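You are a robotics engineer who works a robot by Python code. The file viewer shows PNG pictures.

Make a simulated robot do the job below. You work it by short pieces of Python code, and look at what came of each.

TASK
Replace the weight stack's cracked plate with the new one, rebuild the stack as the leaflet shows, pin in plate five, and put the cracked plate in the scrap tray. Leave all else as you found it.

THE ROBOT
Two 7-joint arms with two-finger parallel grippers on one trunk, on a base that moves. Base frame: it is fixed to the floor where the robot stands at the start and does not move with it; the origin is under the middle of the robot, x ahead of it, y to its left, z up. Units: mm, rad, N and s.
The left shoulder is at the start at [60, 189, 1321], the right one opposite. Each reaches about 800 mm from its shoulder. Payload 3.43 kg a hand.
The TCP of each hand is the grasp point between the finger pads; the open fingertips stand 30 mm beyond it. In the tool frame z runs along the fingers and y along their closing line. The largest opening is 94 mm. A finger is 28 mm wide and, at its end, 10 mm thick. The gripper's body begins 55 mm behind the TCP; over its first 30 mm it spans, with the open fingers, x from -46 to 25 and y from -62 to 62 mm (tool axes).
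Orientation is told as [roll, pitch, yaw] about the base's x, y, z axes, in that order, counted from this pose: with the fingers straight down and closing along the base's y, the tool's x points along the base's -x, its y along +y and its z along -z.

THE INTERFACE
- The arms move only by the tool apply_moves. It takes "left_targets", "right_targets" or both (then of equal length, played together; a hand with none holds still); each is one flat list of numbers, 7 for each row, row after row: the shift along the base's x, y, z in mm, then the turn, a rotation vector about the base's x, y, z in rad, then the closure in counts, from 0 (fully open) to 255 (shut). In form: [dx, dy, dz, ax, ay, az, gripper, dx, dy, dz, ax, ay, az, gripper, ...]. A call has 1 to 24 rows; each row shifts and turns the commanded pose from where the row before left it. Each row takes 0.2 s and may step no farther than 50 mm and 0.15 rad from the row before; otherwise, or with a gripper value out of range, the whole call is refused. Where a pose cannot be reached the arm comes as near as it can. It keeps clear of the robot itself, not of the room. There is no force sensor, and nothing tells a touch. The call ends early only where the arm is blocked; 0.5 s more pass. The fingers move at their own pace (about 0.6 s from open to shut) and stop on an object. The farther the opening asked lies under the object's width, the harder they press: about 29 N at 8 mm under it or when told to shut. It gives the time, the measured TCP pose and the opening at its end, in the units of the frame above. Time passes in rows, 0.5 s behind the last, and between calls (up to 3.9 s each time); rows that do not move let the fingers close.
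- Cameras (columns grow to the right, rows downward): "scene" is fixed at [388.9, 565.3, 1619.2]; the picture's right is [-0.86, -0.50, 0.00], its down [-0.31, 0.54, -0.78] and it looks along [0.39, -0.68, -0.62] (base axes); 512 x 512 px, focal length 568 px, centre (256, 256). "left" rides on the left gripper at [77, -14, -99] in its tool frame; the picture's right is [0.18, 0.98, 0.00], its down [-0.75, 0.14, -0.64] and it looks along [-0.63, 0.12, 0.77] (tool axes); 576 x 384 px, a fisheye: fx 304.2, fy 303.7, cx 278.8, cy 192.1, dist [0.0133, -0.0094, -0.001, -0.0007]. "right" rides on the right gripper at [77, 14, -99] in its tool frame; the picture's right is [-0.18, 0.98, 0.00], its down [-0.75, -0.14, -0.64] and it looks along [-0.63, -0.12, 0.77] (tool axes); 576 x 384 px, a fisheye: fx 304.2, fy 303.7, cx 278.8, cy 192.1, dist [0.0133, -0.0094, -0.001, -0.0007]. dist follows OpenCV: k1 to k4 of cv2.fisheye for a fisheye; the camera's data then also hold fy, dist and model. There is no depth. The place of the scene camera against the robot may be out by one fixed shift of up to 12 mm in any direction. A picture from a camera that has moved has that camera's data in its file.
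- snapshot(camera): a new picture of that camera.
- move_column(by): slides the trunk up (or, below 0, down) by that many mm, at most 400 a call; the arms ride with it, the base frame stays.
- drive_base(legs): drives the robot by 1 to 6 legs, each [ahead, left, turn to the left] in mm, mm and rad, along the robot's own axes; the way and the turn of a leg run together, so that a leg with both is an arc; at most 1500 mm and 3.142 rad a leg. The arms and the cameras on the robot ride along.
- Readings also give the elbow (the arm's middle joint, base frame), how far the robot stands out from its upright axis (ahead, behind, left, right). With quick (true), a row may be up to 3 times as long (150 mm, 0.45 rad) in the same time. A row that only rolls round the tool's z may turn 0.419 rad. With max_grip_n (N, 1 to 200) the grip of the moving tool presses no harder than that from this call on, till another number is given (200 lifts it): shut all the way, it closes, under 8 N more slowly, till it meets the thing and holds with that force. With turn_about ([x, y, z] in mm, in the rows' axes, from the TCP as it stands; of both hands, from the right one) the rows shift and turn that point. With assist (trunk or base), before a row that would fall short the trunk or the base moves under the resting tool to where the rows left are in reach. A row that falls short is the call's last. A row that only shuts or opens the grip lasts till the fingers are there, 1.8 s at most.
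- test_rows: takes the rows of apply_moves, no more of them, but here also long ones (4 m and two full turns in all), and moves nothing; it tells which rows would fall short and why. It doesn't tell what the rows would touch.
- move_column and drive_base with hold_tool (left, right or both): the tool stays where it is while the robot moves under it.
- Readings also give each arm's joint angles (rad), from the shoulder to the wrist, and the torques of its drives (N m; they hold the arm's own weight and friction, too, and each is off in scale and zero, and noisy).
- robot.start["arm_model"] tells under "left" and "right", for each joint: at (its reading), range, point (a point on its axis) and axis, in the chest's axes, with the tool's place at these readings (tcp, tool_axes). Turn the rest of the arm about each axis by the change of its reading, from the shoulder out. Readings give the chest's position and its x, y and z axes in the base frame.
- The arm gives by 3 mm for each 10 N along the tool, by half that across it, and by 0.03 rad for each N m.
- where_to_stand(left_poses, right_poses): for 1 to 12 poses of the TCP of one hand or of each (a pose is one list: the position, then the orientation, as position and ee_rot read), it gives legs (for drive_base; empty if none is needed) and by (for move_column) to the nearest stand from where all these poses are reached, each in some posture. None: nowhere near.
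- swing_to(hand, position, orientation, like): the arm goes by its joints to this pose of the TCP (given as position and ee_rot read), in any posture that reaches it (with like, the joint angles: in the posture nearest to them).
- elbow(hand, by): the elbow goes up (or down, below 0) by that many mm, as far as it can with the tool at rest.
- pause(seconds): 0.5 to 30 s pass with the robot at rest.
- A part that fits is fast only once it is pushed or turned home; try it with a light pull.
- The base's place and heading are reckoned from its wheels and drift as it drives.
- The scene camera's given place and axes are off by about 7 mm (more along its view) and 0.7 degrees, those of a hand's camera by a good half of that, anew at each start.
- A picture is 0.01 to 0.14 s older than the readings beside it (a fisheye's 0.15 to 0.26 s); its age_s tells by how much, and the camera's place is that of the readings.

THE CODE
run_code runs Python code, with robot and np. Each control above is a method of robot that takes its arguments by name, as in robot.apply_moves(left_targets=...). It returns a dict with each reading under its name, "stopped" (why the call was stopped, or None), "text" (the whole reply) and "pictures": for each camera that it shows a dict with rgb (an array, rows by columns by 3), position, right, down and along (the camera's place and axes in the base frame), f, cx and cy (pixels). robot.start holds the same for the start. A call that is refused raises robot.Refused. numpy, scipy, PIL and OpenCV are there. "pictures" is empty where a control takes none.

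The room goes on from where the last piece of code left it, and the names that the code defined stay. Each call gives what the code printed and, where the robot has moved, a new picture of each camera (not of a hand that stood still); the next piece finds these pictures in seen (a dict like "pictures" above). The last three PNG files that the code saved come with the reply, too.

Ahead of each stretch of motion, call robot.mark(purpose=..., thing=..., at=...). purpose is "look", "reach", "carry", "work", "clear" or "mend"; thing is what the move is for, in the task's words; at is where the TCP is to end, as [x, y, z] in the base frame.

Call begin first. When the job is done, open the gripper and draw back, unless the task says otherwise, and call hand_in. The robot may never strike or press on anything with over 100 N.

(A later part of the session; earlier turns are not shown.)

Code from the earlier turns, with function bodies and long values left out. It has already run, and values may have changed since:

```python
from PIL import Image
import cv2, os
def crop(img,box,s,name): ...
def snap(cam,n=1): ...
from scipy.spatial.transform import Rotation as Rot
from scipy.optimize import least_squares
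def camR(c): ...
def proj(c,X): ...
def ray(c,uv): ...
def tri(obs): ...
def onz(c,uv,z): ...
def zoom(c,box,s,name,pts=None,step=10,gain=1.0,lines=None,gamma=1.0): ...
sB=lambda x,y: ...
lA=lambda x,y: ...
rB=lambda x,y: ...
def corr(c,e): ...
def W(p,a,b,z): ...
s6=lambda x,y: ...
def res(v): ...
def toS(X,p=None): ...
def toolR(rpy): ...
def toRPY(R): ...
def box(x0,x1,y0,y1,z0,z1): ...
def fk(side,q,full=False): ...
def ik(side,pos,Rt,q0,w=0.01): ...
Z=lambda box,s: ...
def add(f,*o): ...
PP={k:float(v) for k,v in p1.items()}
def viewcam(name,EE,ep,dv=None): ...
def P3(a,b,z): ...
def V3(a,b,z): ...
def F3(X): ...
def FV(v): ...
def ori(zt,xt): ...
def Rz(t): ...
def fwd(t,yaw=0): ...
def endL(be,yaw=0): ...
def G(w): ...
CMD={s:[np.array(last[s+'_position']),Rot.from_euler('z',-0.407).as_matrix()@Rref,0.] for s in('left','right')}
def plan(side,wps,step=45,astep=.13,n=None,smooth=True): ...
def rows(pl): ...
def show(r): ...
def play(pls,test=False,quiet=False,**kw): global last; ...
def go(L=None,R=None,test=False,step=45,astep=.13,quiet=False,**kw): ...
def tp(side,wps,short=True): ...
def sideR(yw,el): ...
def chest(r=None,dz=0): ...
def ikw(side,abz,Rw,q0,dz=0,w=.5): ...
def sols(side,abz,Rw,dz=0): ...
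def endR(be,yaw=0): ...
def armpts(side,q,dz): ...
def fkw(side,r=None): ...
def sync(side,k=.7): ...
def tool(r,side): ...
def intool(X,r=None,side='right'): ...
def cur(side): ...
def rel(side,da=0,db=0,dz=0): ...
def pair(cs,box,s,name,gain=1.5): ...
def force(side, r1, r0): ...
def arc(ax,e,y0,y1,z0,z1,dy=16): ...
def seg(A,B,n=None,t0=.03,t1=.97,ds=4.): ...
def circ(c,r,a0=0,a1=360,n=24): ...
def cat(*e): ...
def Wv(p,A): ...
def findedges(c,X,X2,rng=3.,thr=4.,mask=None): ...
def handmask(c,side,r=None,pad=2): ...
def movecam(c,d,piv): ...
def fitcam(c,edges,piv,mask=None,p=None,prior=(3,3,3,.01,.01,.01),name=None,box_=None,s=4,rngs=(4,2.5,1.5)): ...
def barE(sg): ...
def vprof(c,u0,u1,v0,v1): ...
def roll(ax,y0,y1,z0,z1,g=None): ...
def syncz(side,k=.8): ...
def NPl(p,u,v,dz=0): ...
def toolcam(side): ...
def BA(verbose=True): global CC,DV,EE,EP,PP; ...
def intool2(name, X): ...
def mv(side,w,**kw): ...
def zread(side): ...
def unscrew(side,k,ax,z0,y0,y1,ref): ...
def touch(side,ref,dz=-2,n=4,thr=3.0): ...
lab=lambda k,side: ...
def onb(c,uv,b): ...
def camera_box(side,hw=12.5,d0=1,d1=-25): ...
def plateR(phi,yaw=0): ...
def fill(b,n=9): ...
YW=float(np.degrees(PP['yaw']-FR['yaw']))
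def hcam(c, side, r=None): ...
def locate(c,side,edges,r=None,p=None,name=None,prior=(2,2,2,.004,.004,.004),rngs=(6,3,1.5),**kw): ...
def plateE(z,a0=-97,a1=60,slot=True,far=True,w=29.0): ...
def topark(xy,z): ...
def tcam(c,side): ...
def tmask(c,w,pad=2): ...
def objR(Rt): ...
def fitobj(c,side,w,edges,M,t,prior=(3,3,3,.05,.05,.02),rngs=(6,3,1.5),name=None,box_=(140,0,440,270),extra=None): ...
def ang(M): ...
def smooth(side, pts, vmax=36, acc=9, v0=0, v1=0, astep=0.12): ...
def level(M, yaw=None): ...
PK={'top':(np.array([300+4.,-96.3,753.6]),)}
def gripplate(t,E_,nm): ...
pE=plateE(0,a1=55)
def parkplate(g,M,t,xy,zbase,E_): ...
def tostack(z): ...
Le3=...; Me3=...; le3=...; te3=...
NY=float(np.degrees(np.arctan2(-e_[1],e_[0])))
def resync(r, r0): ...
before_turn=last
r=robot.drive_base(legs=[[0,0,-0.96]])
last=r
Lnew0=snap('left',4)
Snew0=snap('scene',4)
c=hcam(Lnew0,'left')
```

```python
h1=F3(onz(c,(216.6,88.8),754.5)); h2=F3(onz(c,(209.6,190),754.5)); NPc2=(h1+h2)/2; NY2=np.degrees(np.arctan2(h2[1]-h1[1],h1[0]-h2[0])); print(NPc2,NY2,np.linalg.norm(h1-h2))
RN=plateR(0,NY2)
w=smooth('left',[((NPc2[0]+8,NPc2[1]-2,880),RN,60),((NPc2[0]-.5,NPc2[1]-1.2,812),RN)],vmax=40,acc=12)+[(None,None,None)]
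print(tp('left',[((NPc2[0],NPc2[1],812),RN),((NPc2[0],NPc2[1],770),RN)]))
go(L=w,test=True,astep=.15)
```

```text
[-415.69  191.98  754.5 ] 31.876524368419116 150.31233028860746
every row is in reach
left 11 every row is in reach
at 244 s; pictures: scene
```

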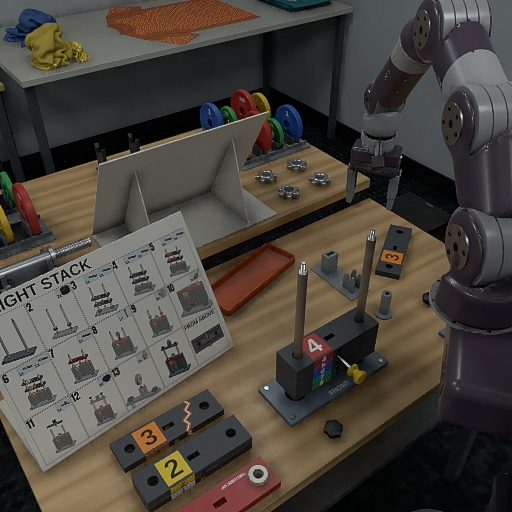

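```python
go(L=w,astep=.15)
c=snap('left',4)
M0=objR(plateR(0,YW))
T_,R_=tool(last,'left'); t0=R_.T@(P3(*NPc2)-T_); print(t0)
M,t,inf=fitobj(c,'left',last['left_grip_width'],pE,M0,t0,prior=(5,5,4,.02,.02,.03),name='a.png'); print(t,ang(M),inf, F3(T_+R_@t))
```

```text
left at [-413.9  191.8  810.4] err [ 2.3  1.  -1.6] rot err deg [-0.05  0.24  0.24] w 74.2 q [0.264, 1.299, 0.161, 0.932, -0.003, 0.75, -0.3] tq [-0.86, -18.04, -9.76, -4.25, 0.05, -0.12, 0.09] elbow [-277.   31. 1192.]
right at [-548.5 -324.5 1135.8] err [-0.6 -0.7 -1.1] rot err deg [ 0.04 -0.05 -0.04] w 39.5 q [0.237, 0.119, -0.087, 2.314, -2.429, -0.73, 1.428] tq [0.22, -8.22, -7.17, -5.72, 0.62, -0.03, 0.01] elbow [-340. -501. 1481.]
t 246.8 stopped None chest [-130.9 -396.  1166.5]
[-1.8  -0.98 55.89]
[-2.63 -1.05 56.19] [-0.44 -0.17 -0.35] (98, 0.17) [-416.43  192.37  754.2 ]
at 247 s; pictures: scene, left, a.png
```

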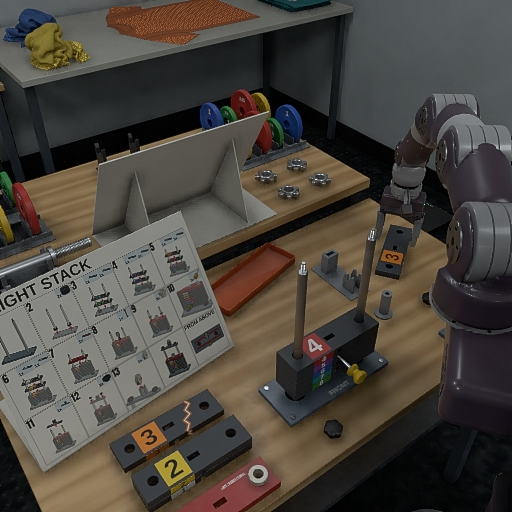

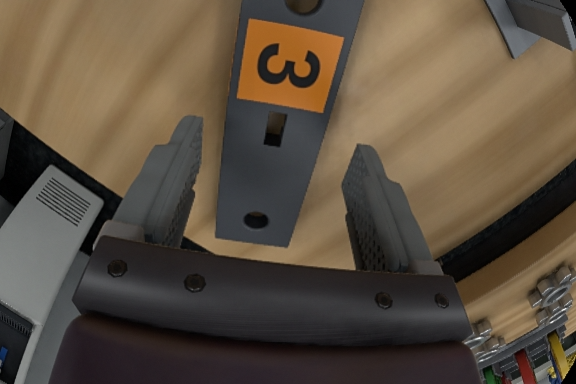

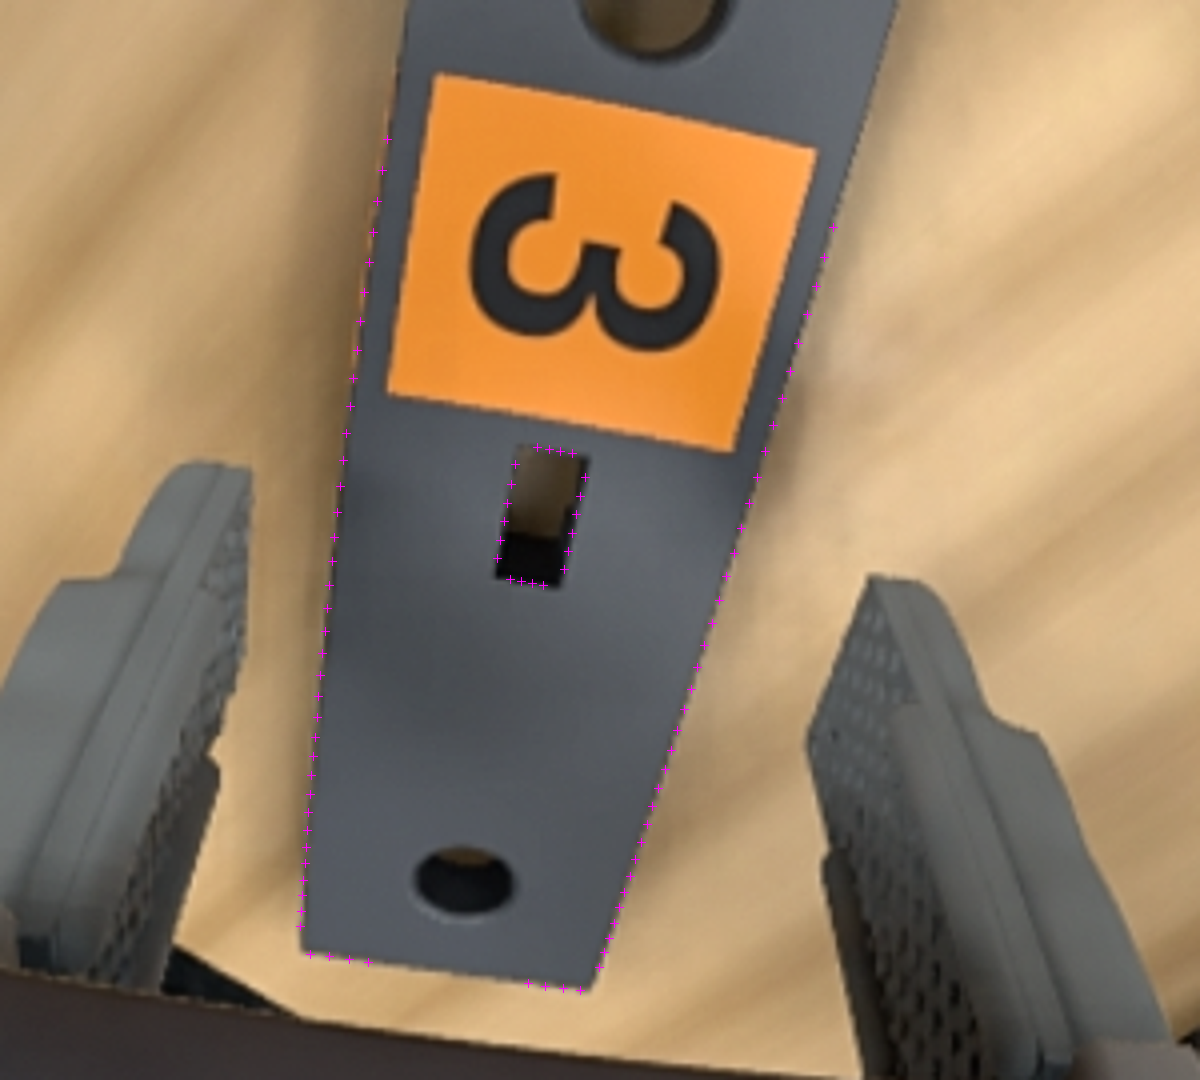

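```python
d=FV(R_@(t-np.array([1,0.3,16.5]))); g=cur('left')+d; print(g)
Rg=CMD['left'][1]@Rot.from_rotvec([0,0,Rot.from_matrix(M@M0.T).as_rotvec()[2]]).as_matrix()
go(L=smooth('left',[(tuple(g),Rg)],vmax=12,acc=6)+[(None,None,255),(None,None,255)],quiet=True); r1_=last; print(last['left_grip_width'],F3(last['left_position']))
c=snap('left',4); M1,t1,inf=fitobj(c,'left',last['left_grip_width'],pE,M0,np.array([1,.3,16.5])); print('gripped',t1,ang(M1),inf)
robot.mark(purpose="carry",thing="new plate",at=list(P3(-4,-1,889)))
go(L=[(rel('left',0,0,3),None,None,3),(rel('left',0,0,12),None,None,9),(None,None,None)],quiet=True); print(force('left',last,r1_),F3(last['left_position']))
c=snap('left',4); M2,t2,inf=fitobj(c,'left',last['left_grip_width'],pE,M1,t1,name='a.png'); print('lifted',t2,ang(M2),inf)
```

```text
[-419.82  191.61  772.3 ]
57.8 [-418.68  193.06  772.  ]
gripped [ 1.38  0.27 16.52] [-0.29 -0.47  0.15] (51, 0.16)
[ -1.3   2.1 -11.8] [-419.11  192.82  784.4 ]
lifted [ 1.24  0.28 16.58] [-0.04 -0.37  0.12] (51, 0.16)
at 250 s; pictures: scene, left, a.png
```

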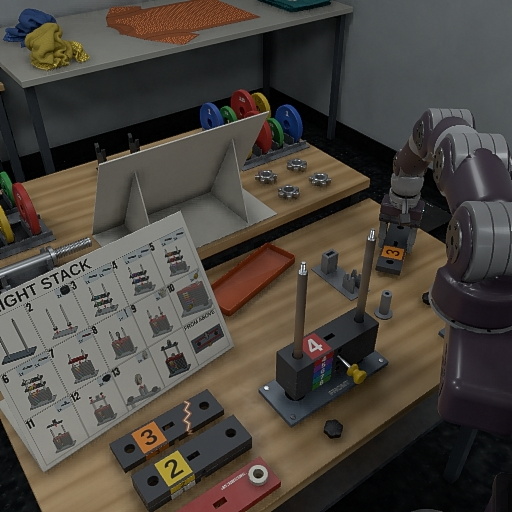

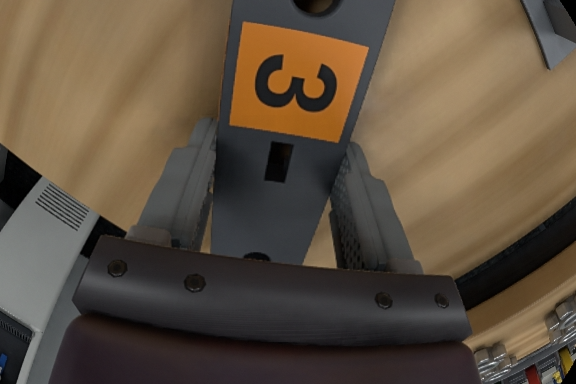

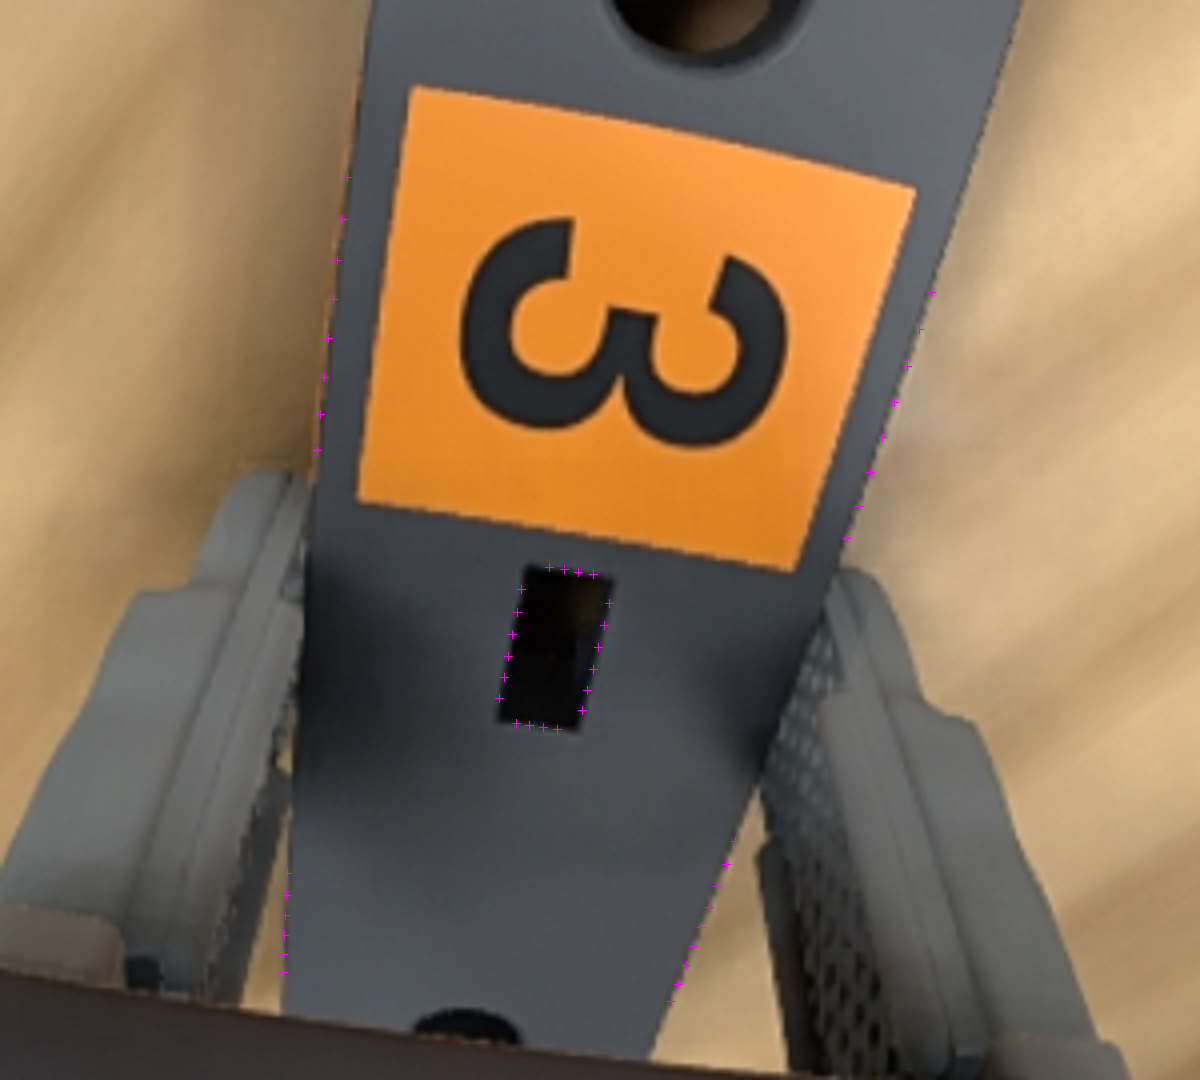

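```python
bc=F3(np.r_[last['robot x, y, heading'][:2],0]); print(bc)
th=-0.975
v=P3(-4,-1,1135)-P3(*bc[:2],0); tgt=F3(P3(*bc[:2],0)+Rz(np.degrees(th))@v); print(tgt)
Rt=plateR(0,YW+np.degrees(th))
c0=cur('left')
w=smooth('left',[((c0[0]+4,c0[1]-8,880),CMD['left'][1],70),((-392,20,1070),plateR(0,-25),120),(tuple(tgt),Rt)],vmax=44,acc=11,astep=.14)
go(L=w,test=True,astep=.15); print(len(w))
```

```text
[-129.77 -397.34    0.  ]
[-387.24  -70.83 1135.  ]
left 17 every row is in reach
17
at 250 s; pictures: scene
```

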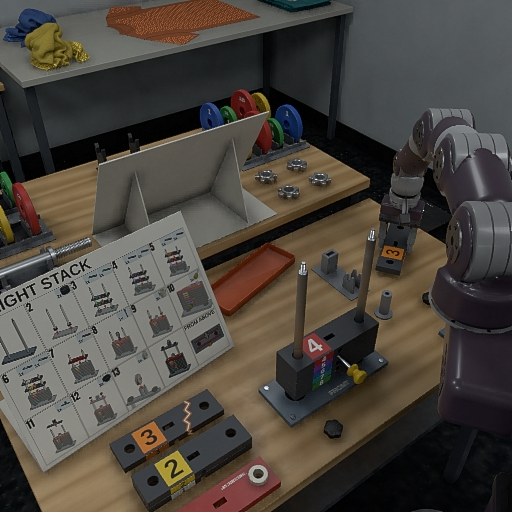

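```python
go(L=w+[(None,None,None)],astep=.15)
c=snap('left',4); M3,t3,inf=fitobj(c,'left',last['left_grip_width'],pE,M2,t2); print('up',t3,ang(M3),inf)
```

```text
left at [-388.3  -68.3 1132.5] err [-1.1  2.5 -2.5] rot err deg [0.03 0.05 0.12] w 58.0 q [-0.182, 0.134, 0.155, 1.887, 0.0, 0.963, -1.395] tq [-0.21, -12.79, -11.7, -8.6, -0.02, 0.01, 0.01] elbow [-163. -169. 1464.]
right at [-548.1 -324.9 1134.9] err [-0.3 -1.1 -2. ] rot err deg [-0.02 -0.05 -0.04] w 39.5 q [0.236, 0.12, -0.087, 2.314, -2.429, -0.73, 1.428] tq [0.28, -8.39, -6.96, -6.03, 0.6, -0.01, 0.01] elbow [-341. -498. 1481.]
t 254.8 stopped None chest [-131.8 -396.7 1166. ]
up [ 1.9   0.01 15.8 ] [ 0.33 -0.55  0.26] (52, 0.17)
at 255 s; pictures: scene, left
```

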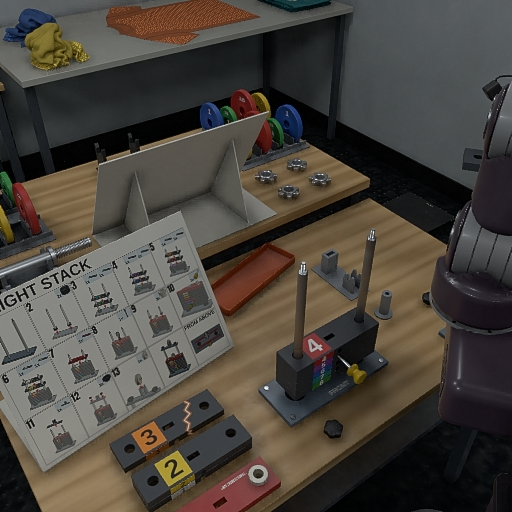

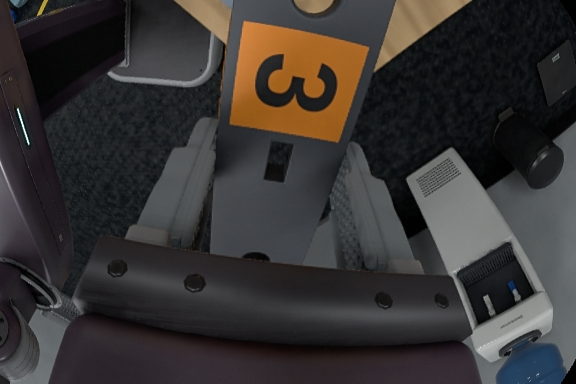

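```python
r0_=last
r=robot.drive_base(legs=[[0,0,0.96]]); last=r; resync(r,r0_); show(r); print(r['robot x, y, heading'])
print(cur('left'),cur('right'), np.degrees(Rot.from_matrix(CMD['left'][1]@plateR(0,YW).T).as_rotvec()))
Ln1=snap('left',4); ln1=last; Rn1=snap('right',4); Sn1=snap('scene',4)
zoom(Ln1,(0,0,576,300),2.4,'a.png',step=20,gain=1.3)
```

```text
left at [   3.7   -1.2 1133.7] err [ 1.5  2.3 -2.5] rot err deg [ 0.06 -0.    0.12] w 58.0 q [-0.18, 0.134, 0.155, 1.887, 0.0, 0.963, -1.396] tq [-0.81, -12.42, -11.53, -8.76, -0.03, -0.02, 0.05] elbow [  43. -241. 1467.]
right at [-300.6   -8.2 1133.6] err [-1.  -0.4 -2. ] rot err deg [-0.05 -0.01 -0.04] w 39.5 q [0.236, 0.12, -0.087, 2.313, -2.429, -0.73, 1.428] tq [0.91, -8.49, -7.06, -5.68, 0.69, -0.05, -0.05] elbow [-333. -277. 1479.]
t 257.5 stopped None chest [-129.5 -395.6 1165. ]
[233.8, -94.5, -0.406]
[   2.24   -3.5  1136.2 ] [-299.54   -7.8  1135.6 ] [0.08 0.03 0.63]
at 258 s; pictures: scene, right, left, a.png
```

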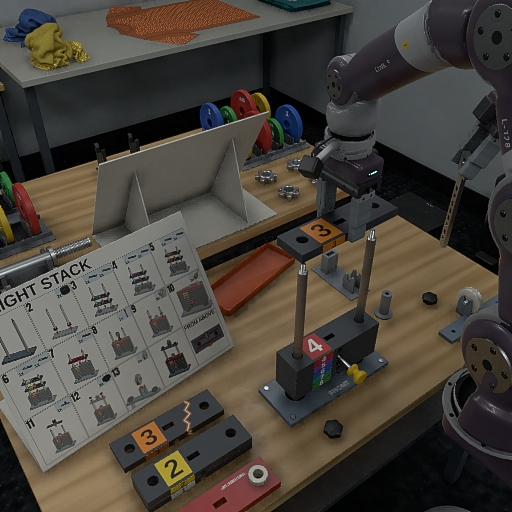

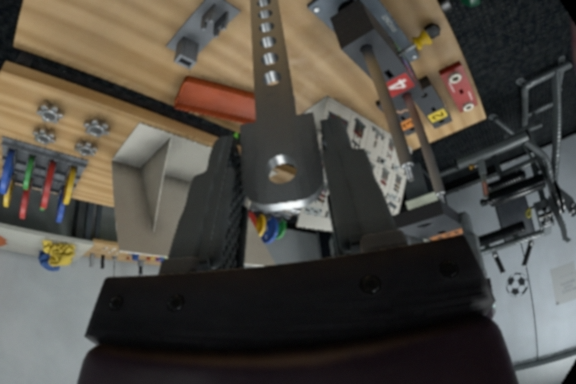

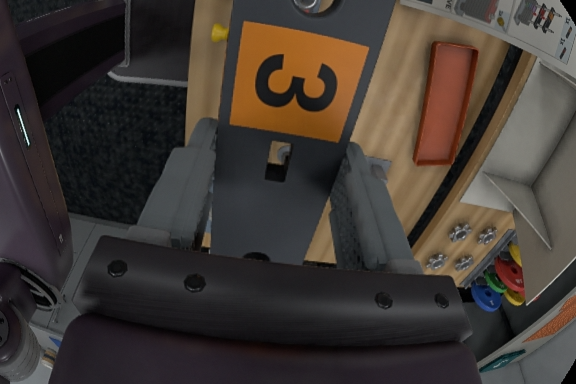

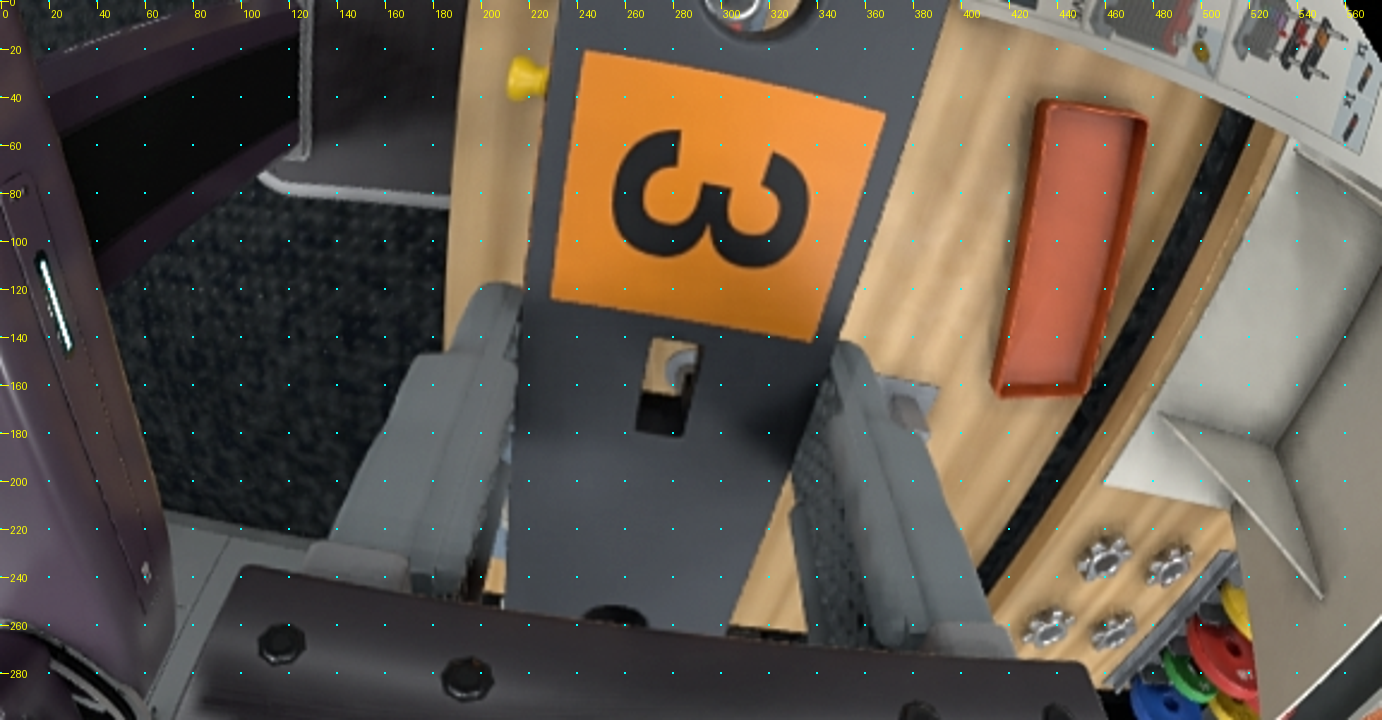

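```python
im0=np.array(Image.open('r.png').convert('RGB').resize((576,384),Image.LANCZOS))
c0=dict(Rn1); c0['rgb']=im0; c0=hcam(c0,'right',before_turn); c1=hcam(Rn1,'right',ln1)
g0=cv2.cvtColor(im0,cv2.COLOR_RGB2GRAY); g1=cv2.cvtColor(Rn1['rgb'],cv2.COLOR_RGB2GRAY)
pts=cv2.goodFeaturesToTrack(g0,300,.01,5)
p1_,st,er=cv2.calcOpticalFlowPyrLK(g0,g1,pts,None,winSize=(11,11),maxLevel=2)
pb,st2,_=cv2.calcOpticalFlowPyrLK(g1,g0,p1_,None,winSize=(11,11),maxLevel=2)
ok=(st[:,0]>0)&(np.linalg.norm(pb-pts,axis=2)[:,0]<.15)
A=[];B=[]
for u,v in zip(pts[ok,0],p1_[ok,0]):
    d=ray(c0,u)
    if d[2]>-.35: continue
    X=onz(c0,u,755); f=F3(X)
    if -520<f[0]<520 and -150<f[1]<700 and not(205<u[0]<365 and u[1]>110) and not (240<u[0]<300): A.append((u,v,X))
print(len(A))
def mvcam(c,d):
    piv=P3(0,0,0); c=dict(c); R=Rot.from_rotvec([0,0,d[2]]).as_matrix()
    c['position']=piv+R@(np.array(c['position'])-piv)+V3(d[0],d[1],0)
    for k in('right','down','along'): c[k]=R@np.array(c[k])
    return c
Xs=np.array([a[2] for a in A]); V=np.array([a[1] for a in A])
so=least_squares(lambda d:(proj(mvcam(c1,d),Xs)-V).ravel(),np.zeros(3),loss='cauchy',f_scale=.4,x_scale=[1,1,.002]); print(so.x[:2],np.degrees(so.x[2]),np.median(abs(so.fun)))
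dR_=so.x
for a,r_ in zip(A,so.fun.reshape(-1,2)): print(a[0].round(0),(a[1]-a[0]).round(2),F3(a[2]).round(0),r_.round(2))
```

```text
63
[-1.44  0.99] -0.19366916197645143 0.1937710568532509
[315.  10.] [-0.    0.06] [-114.   45.  755.] [0.47 0.  ]
[453.  79.] [0.15 0.14] [245. -87. 755.] [-0.23 -0.13]
[404.  80.] [-0.23  0.34] [163.  14. 755.] [ 0.28 -0.29]
[390.  87.] [ 0.58 -0.1 ] [162.  50. 755.] [-0.53  0.14]
[410. 153.] [ 0.27 -0.68] [519. 147. 755.] [-0.48  0.66]
[429. 141.] [ 0.26 -0.23] [494.  68. 755.] [-0.48  0.19]
[467. 107.] [0.02 0.26] [395. -88. 755.] [-0.24 -0.31]
[404.  86.] [-0.23 -0.26] [183.  23. 755.] [0.26 0.3 ]
[180.  60.] [-0.24  0.05] [-221.  277.  755.] [0.41 0.04]
[190.  63.] [0.06 0.08] [-201.  273.  755.] [0.11 0.01]
[461.  92.] [0.05 0.15] [312. -90. 755.] [-0.2  -0.17]
[382. 161.] [-0.41  0.06] [491. 241. 755.] [ 0.22 -0.04]
[485. 117.] [-0.1   0.12] [ 497. -128.  755.] [-0.2  -0.21]
[377. 102.] [-0.29 -0.06] [189. 100. 755.] [0.32 0.11]
[440.   4.] [0.19 0.13] [  17. -136.  755.] [0.01 0.01]
[415.  57.] [0.21 0.33] [113. -37. 755.] [-0.11 -0.27]
[308.   6.] [-0.27  0.35] [-128.   48.  755.] [ 0.76 -0.3 ]
[ 94. 121.] [-0.33  0.33] [-305.  556.  755.] [ 0.08 -0.04]
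[434. 109.] [0.07 0.19] [331.  -4. 755.] [-0.19 -0.2 ]
[460.  64.] [0.13 0.15] [ 204. -118.  755.] [-0.19 -0.13]
[429. 116.] [0.12 0.19] [353.  19. 755.] [-0.25 -0.21]
[391.  75.] [0.21 0.2 ] [127.  29. 755.] [-0.11 -0.14]
[382. 139.] [-0.25 -0.33] [358. 174. 755.] [0.14 0.35]
[433. 124.] [-0.22  0.18] [403.  24. 755.] [ 0.05 -0.21]
[ 57. 112.] [-0.32  0.02] [-401.  567.  755.] [-0.03  0.27]
[399.  82.] [-0.    0.28] [161.  26. 755.] [ 0.06 -0.24]
[446. 115.] [ 0.06 -0.01] [387. -23. 755.] [-0.23 -0.03]
[441. 112.] [-0.07  0.22] [361. -15. 755.] [-0.08 -0.24]
[412. 125.] [-0.19  0.18] [358.  75. 755.] [ 0.06 -0.18]
[403. 118.] [0.24 0.11] [305.  81. 755.] [-0.32 -0.09]
[394. 149.] [ 0.1  -0.26] [447. 175. 755.] [-0.26  0.26]
[397. 111.] [0.37 0.15] [262.  79. 755.] [-0.41 -0.12]
[ 95. 126.] [-0.42  0.04] [-297.  575.  755.] [0.16 0.27]
[448.   4.] [-0.24  0.26] [  26. -150.  755.] [ 0.42 -0.13]
[471.  99.] [0.07 0.22] [ 365. -108.  755.] [-0.27 -0.26]
[101. 125.] [-0.47  0.08] [-284.  563.  755.] [0.23 0.22]
[406. 136.] [0.63 0.17] [402. 113. 755.] [-0.77 -0.17]
[439.  71.] [ 0.02 -0.  ] [192. -66. 755.] [-0.04  0.03]
[453.  85.] [0.07 0.04] [268. -80. 755.] [-0.17 -0.04]
[ 92. 146.] [-0.08  0.13] [-278.  674.  755.] [-0.23  0.23]
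[444.  11.] [ 0.08 -0.21] [  37. -137.  755.] [0.09 0.33]
[ 45. 114.] [-0.26  0.19] [-430.  590.  755.] [-0.13  0.12]
[ 39. 109.] [-0.52  0.33] [-448.  577.  755.] [ 0.12 -0.02]
[404. 129.] [ 0.46 -0.04] [360. 102. 755.] [-0.57  0.05]
[386.  72.] [-0.1  -0.06] [111.  33. 755.] [0.22 0.12]
[373. 127.] [-0.29  0.12] [280. 162. 755.] [ 0.24 -0.08]
[169. 139.] [-0.21 -0.11] [-108.  529.  755.] [0.09 0.38]
[472. 104.] [-0.09  0.23] [ 392. -105.  755.] [-0.13 -0.28]
[ 53. 135.] [-0.08  0.22] [-395.  676.  755.] [-0.33  0.16]
[462. 111.] [0.08 0.33] [404. -70. 755.] [-0.29 -0.38]
[410. 119.] [-0.29  0.29] [325.  68. 755.] [ 0.19 -0.29]
[342.  47.] [-0.02  0.3 ] [-13.  63. 755.] [ 0.32 -0.22]
[ 49. 111.] [-0.21  0.03] [-422.  573.  755.] [-0.16  0.27]
[ 43. 135.] [-0.37  0.24] [-423.  691.  755.] [-0.06  0.15]
[ 88. 124.] [-0.52  0.29] [-315.  576.  755.] [0.24 0.02]
[415. 133.] [-0.03  0.37] [408.  85. 755.] [-0.13 -0.39]
[425.  28.] [-0.02  0.1 ] [ 53. -87. 755.] [ 0.19 -0.  ]
[107. 126.] [-0.37  0.34] [-269.  559.  755.] [ 0.15 -0.04]
[454.  91.] [-0.2  -0.36] [294. -75. 755.] [0.07 0.35]
[468.  91.] [0.28 0.73] [ 322. -109.  755.] [-0.44 -0.76]
[426.  77.] [ 0.08 -0.12] [191. -33. 755.] [-0.08  0.15]
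[450. 120.] [0.29 0.1 ] [424. -25. 755.] [-0.49 -0.15]
[211.  21.] [-0.09  0.11] [-226.  171.  755.] [ 0.46 -0.11]
at 258 s; pictures: none, as the robot has not moved
```

```python
R0=plateR(0,YW)
go(L=smooth('left',[((-3.5,-1.5,1107),R0)],vmax=12,acc=6)+[(None,None,None)])
Ln2=snap('left',4); ln2=last; Sn2=snap('scene',4)
M4,t4,inf=fitobj(Ln2,'left',58,pE,M2,t2); print(t4,ang(M4),inf)
def holes(c,M,t,r,name,ref=None):
    ct=tcam(c,'left'); th=np.linspace(0,2*np.pi,40)
    circ=lambda a,z,rad:np.c_[a+rad*np.cos(th),rad*np.sin(th),np.full(40,z)]
    T,R=tool(r,'left')
    L=[circ(s*75,z,9.5)@M.T+t for s in(1,-1) for z in(0,-16)]
    L+=[(Wv(PP,circ(s*75,z,rad))-T)@R for s in(1,-1) for z,rad in((1050,8),(1065,3))]
    zoom(ct,(270,0,360,50),12,'h1.png',lines=L,step=10,gain=1.2); zoom(ct,(215,225,305,275),12,'h2.png',lines=L,step=10,gain=1.6)
    zoom(ct,(270,0,360,50),12,'h3.png',step=0,gain=1.2); zoom(ct,(215,225,305,275),12,'h4.png',step=0,gain=1.6)
    im=Image.new('RGB',(2160,1200))
    for i,n in enumerate(['h1','h2','h3','h4']): im.paste(Image.open(n+'.png'),((i//2)*1080,(i%2)*600))
    im.resize((1620,900)).save(name)
holes(Ln2,M4,t4,ln2,'a.png'); holes(Le3,Me3,te3,le3,'b.png'); print(F3(le3['left_position']),te3,ang(Me3))
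zoom(Sn2,(260,190,410,300),8,'c.png',step=0,gain=1.3)
```

```text
left at [  -2.3    1.8 1105.2] err [ 1.2  3.3 -1.8] rot err deg [ 0.12 -0.17  0.18] w 58.0 q [-0.19, 0.168, 0.197, 1.906, 0.002, 0.871, -1.395] tq [-0.11, -13.56, -11.47, -7.73, -0.02, -0.03, -0.02] elbow [  39. -227. 1457.]
right at [-300.9   -9.3 1134.7] err [-1.3 -1.5 -0.9] rot err deg [-0.13 -0.07 -0.09] w 39.5 q [0.237, 0.12, -0.087, 2.314, -2.429, -0.73, 1.428] tq [0.34, -8.32, -7.08, -5.89, 0.58, -0.04, 0.01] elbow [-333. -277. 1479.]
t 259.6 stopped None chest [-130.  -395.6 1165. ]
[ 1.59  0.21 16.36] [ 0.16 -0.62  0.05] (51, 0.15)
[  -0.84   -1.17 1079.4 ] [ 0.54  0.43 17.8 ] [ 0.06 -2.99 -0.01]
at 260 s; pictures: scene, left, h4.png, b.png, c.png
```

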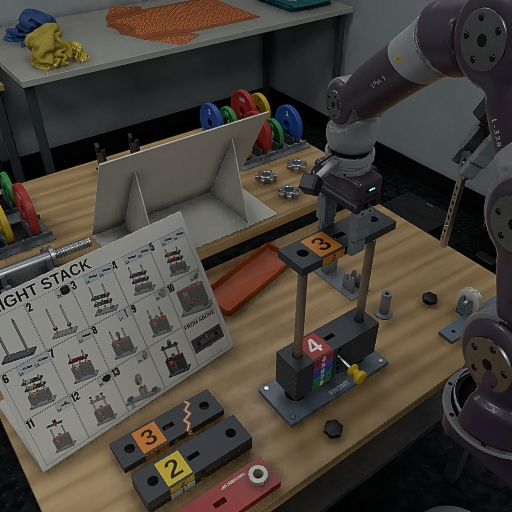

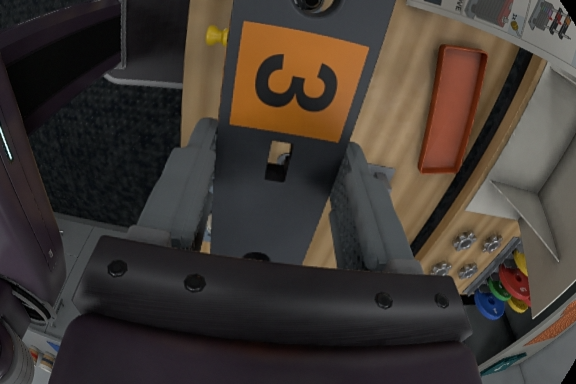

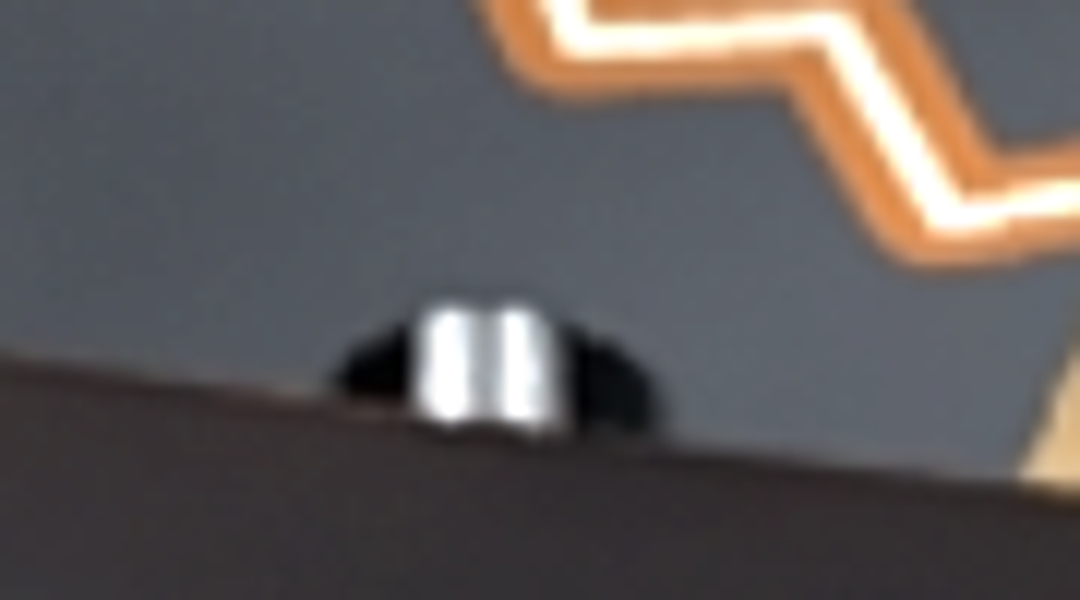

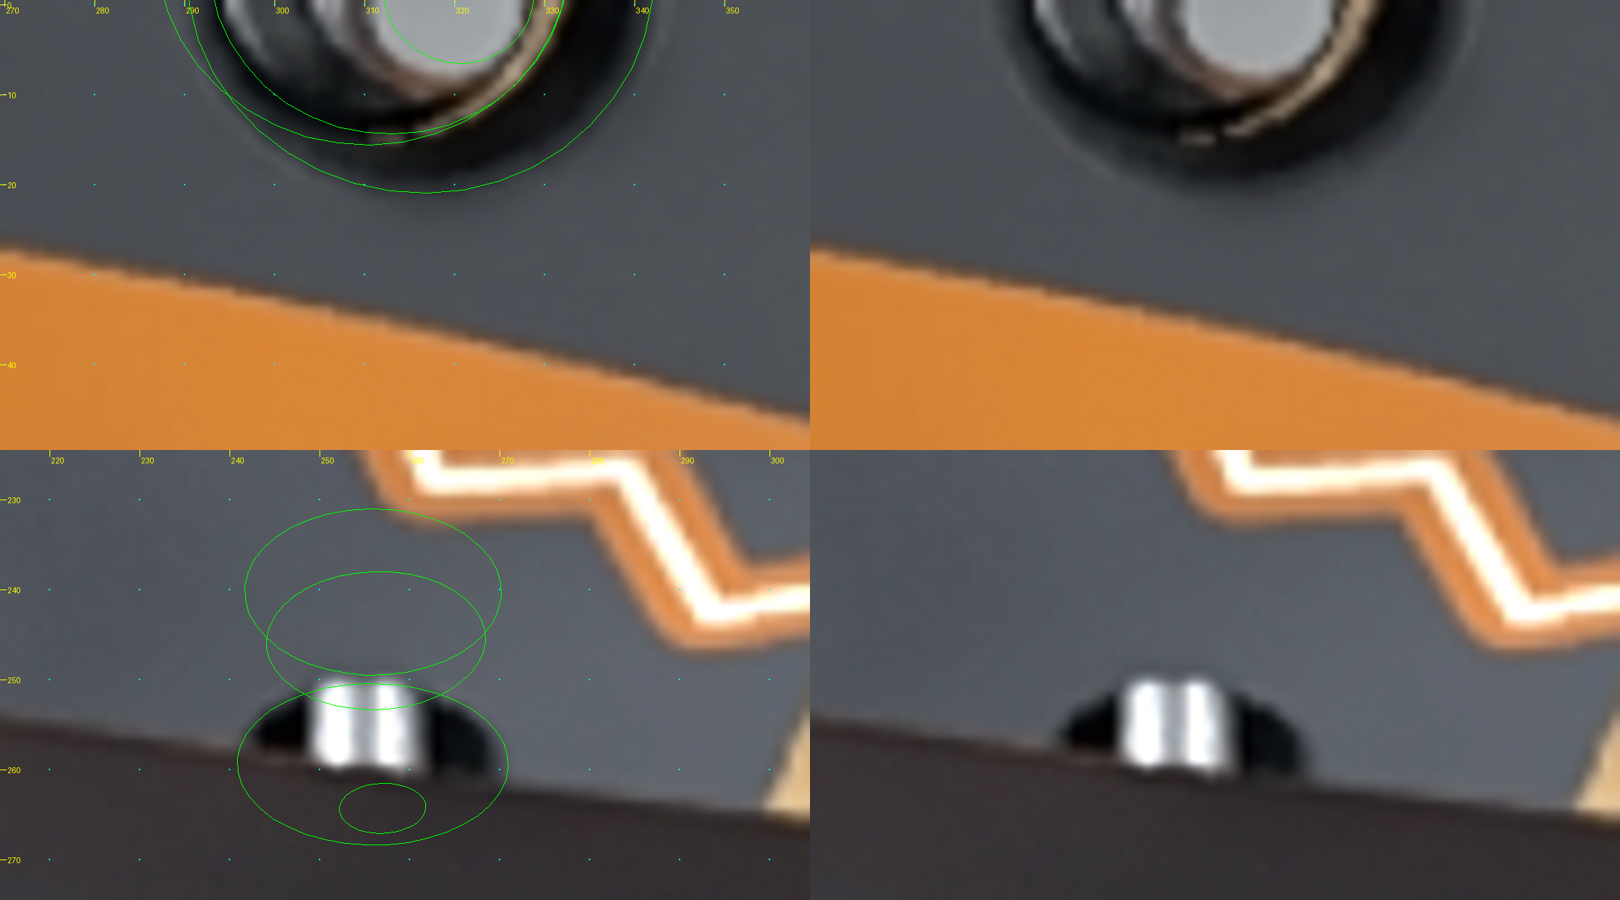

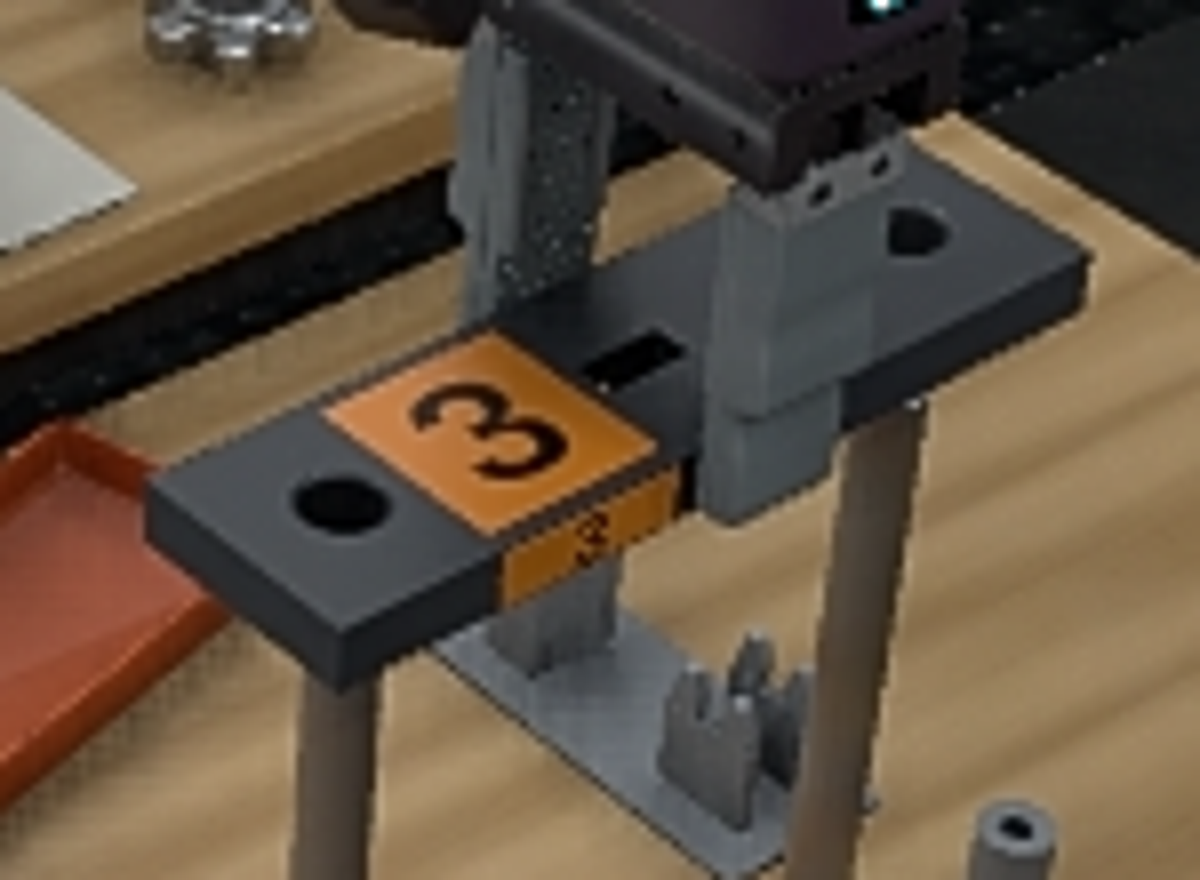

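View a.png

```text
The path a.png is not an absolute path, it should start with `/`. Maybe you meant /a.png?
```

```python
holes(Ln2,M4,t4,ln2,'a.png')
import os
for n in ['h1','h2','h3','h4']: os.remove(n+'.png')
```

```text
at 260 s; pictures: a.png
```

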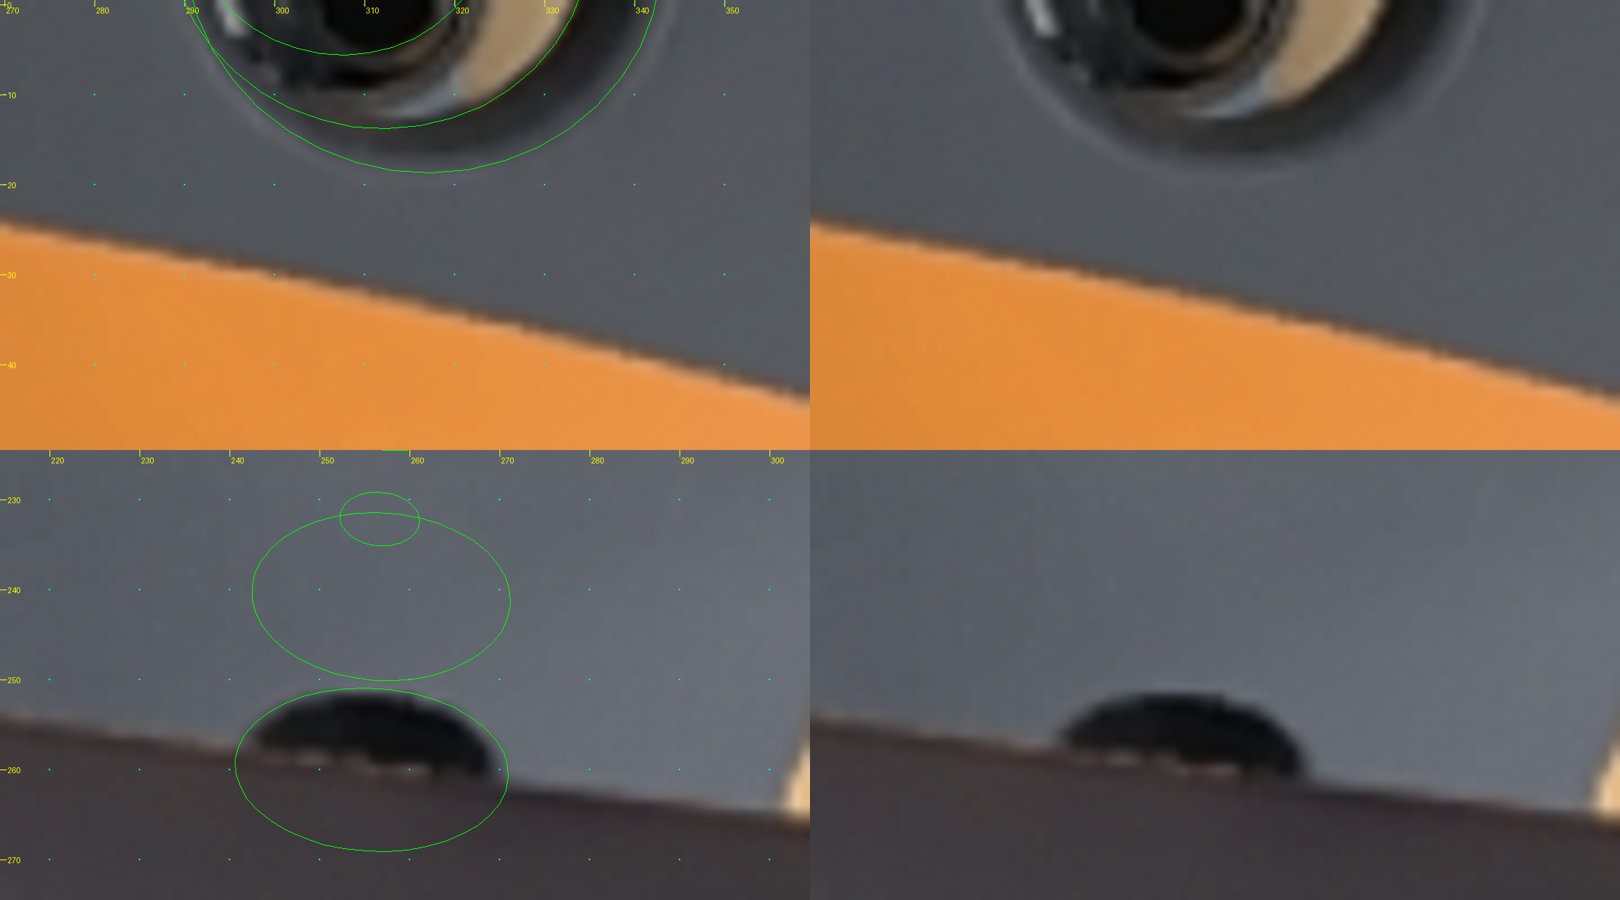

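```python
def rodfit(c,M,t,r,uvs,z,rad):
    ct=tcam(c,'left'); T,R=tool(r,'left'); ch=hcam(c,'left',r)
    X=np.array([onz(ch,u,z) for u in uvs]); Y=((X-T)@R-t)@M
    so=least_squares(lambda p:np.linalg.norm(Y[:,:2]-p,axis=1)-rad,[75,0]); return so.x,so.fun.round(2),Y[:,2].mean()
print(rodfit(Ln2,M4,t4,ln2,[(293.2,0),(297,5),(303,8.3),(309,9.2),(316,7.3),(320.5,4),(323,0)],1050,8))
print(rodfit(Ln2,M4,t4,ln2,[(305.5,0),(307.5,3.3),(311.5,5),(315.5,3.5),(317.8,0)],1065.5,2.9))
print(rodfit(Le3,Me3,te3,le3,[(311,0),(313.5,5),(319.5,8),(325,5.5),(327.8,0)],1065.5,2.9))
zoom(Ln2,(285,0,345,25),24,'a.png',step=5,gain=2.2,gamma=.7)
```

```text
(array([73.47,  1.  ]), array([-0.14, -0.02,  0.03,  0.1 ,  0.02, -0.01, -0.15]), np.float64(-38.785328578359106))
(array([71.95,  1.34]), array([-0.16, -0.02,  0.13, -0.04, -0.15]), np.float64(-23.29481197193541))
(array([74.07,  0.65]), array([ 0.11, -0.07,  0.09, -0.05,  0.09]), np.float64(3.776752859891828))
at 260 s; pictures: a.png
```

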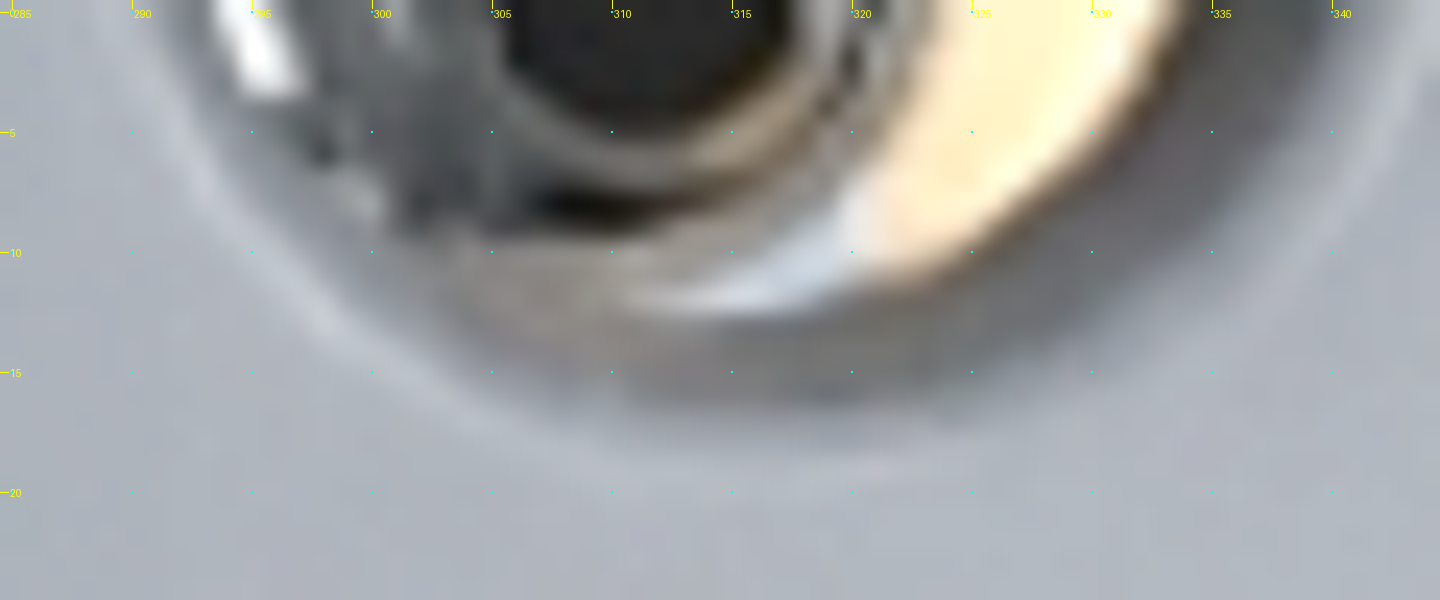

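```python
go(L=[((-5.7,-1.0,1099),None,None,8),((-5.7,-1.0,1088),None,None,6),(None,None,None)],quiet=True); print(F3(last['left_position']),force('left',last,ln2))
Ln3=snap('left',4); ln3=last
M5,t5,inf=fitobj(Ln3,'left',58,pE,M4,t4); print(t5,ang(M5),inf)
def holes(c,M,t,r,name):
    ct=tcam(c,'left'); th=np.linspace(0,2*np.pi,40)
    circ=lambda a,z,rad:np.c_[a+rad*np.cos(th),rad*np.sin(th),np.full(40,z)]
    T,R=tool(r,'left'); zp=F3(T+R@t)[2]
    L=[circ(s*75,z,rad)@M.T+t for s in(1,-1) for z,rad in((0,9.5),(1050-zp,8),(1065.5-zp,2.9))]
    ims=[]
    for b,g,l in[((280,0,352,32),1.8,L),((220,240,292,272),1.8,L),((280,0,352,32),1.8,None),((220,240,292,272),1.8,None)]:
        zoom(ct,b,11,name,lines=l,step=5 if l else 0,gain=g,gamma=.8); ims.append(Image.open(name).copy())
    im=Image.new('RGB',(792*2,352*2))
    for i,n in enumerate(ims): im.paste(n,((i//2)*792,(i%2)*352))
    im.save(name)
holes(Ln3,M5,t5,ln3,'a.png'); holes(Le3,Me3,te3,le3,'b.png')
S=snap('scene',4); zoom(S,(260,190,410,300),8,'c.png',step=0,gain=1.3)
```

```text
[  -4.28    0.46 1083.5 ] [-0.   0.4 -0.5]
[ 1.6   0.18 16.35] [ 0.12 -0.49  0.03] (50, 0.14)
at 261 s; pictures: scene, left, a.png, b.png, c.png
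```

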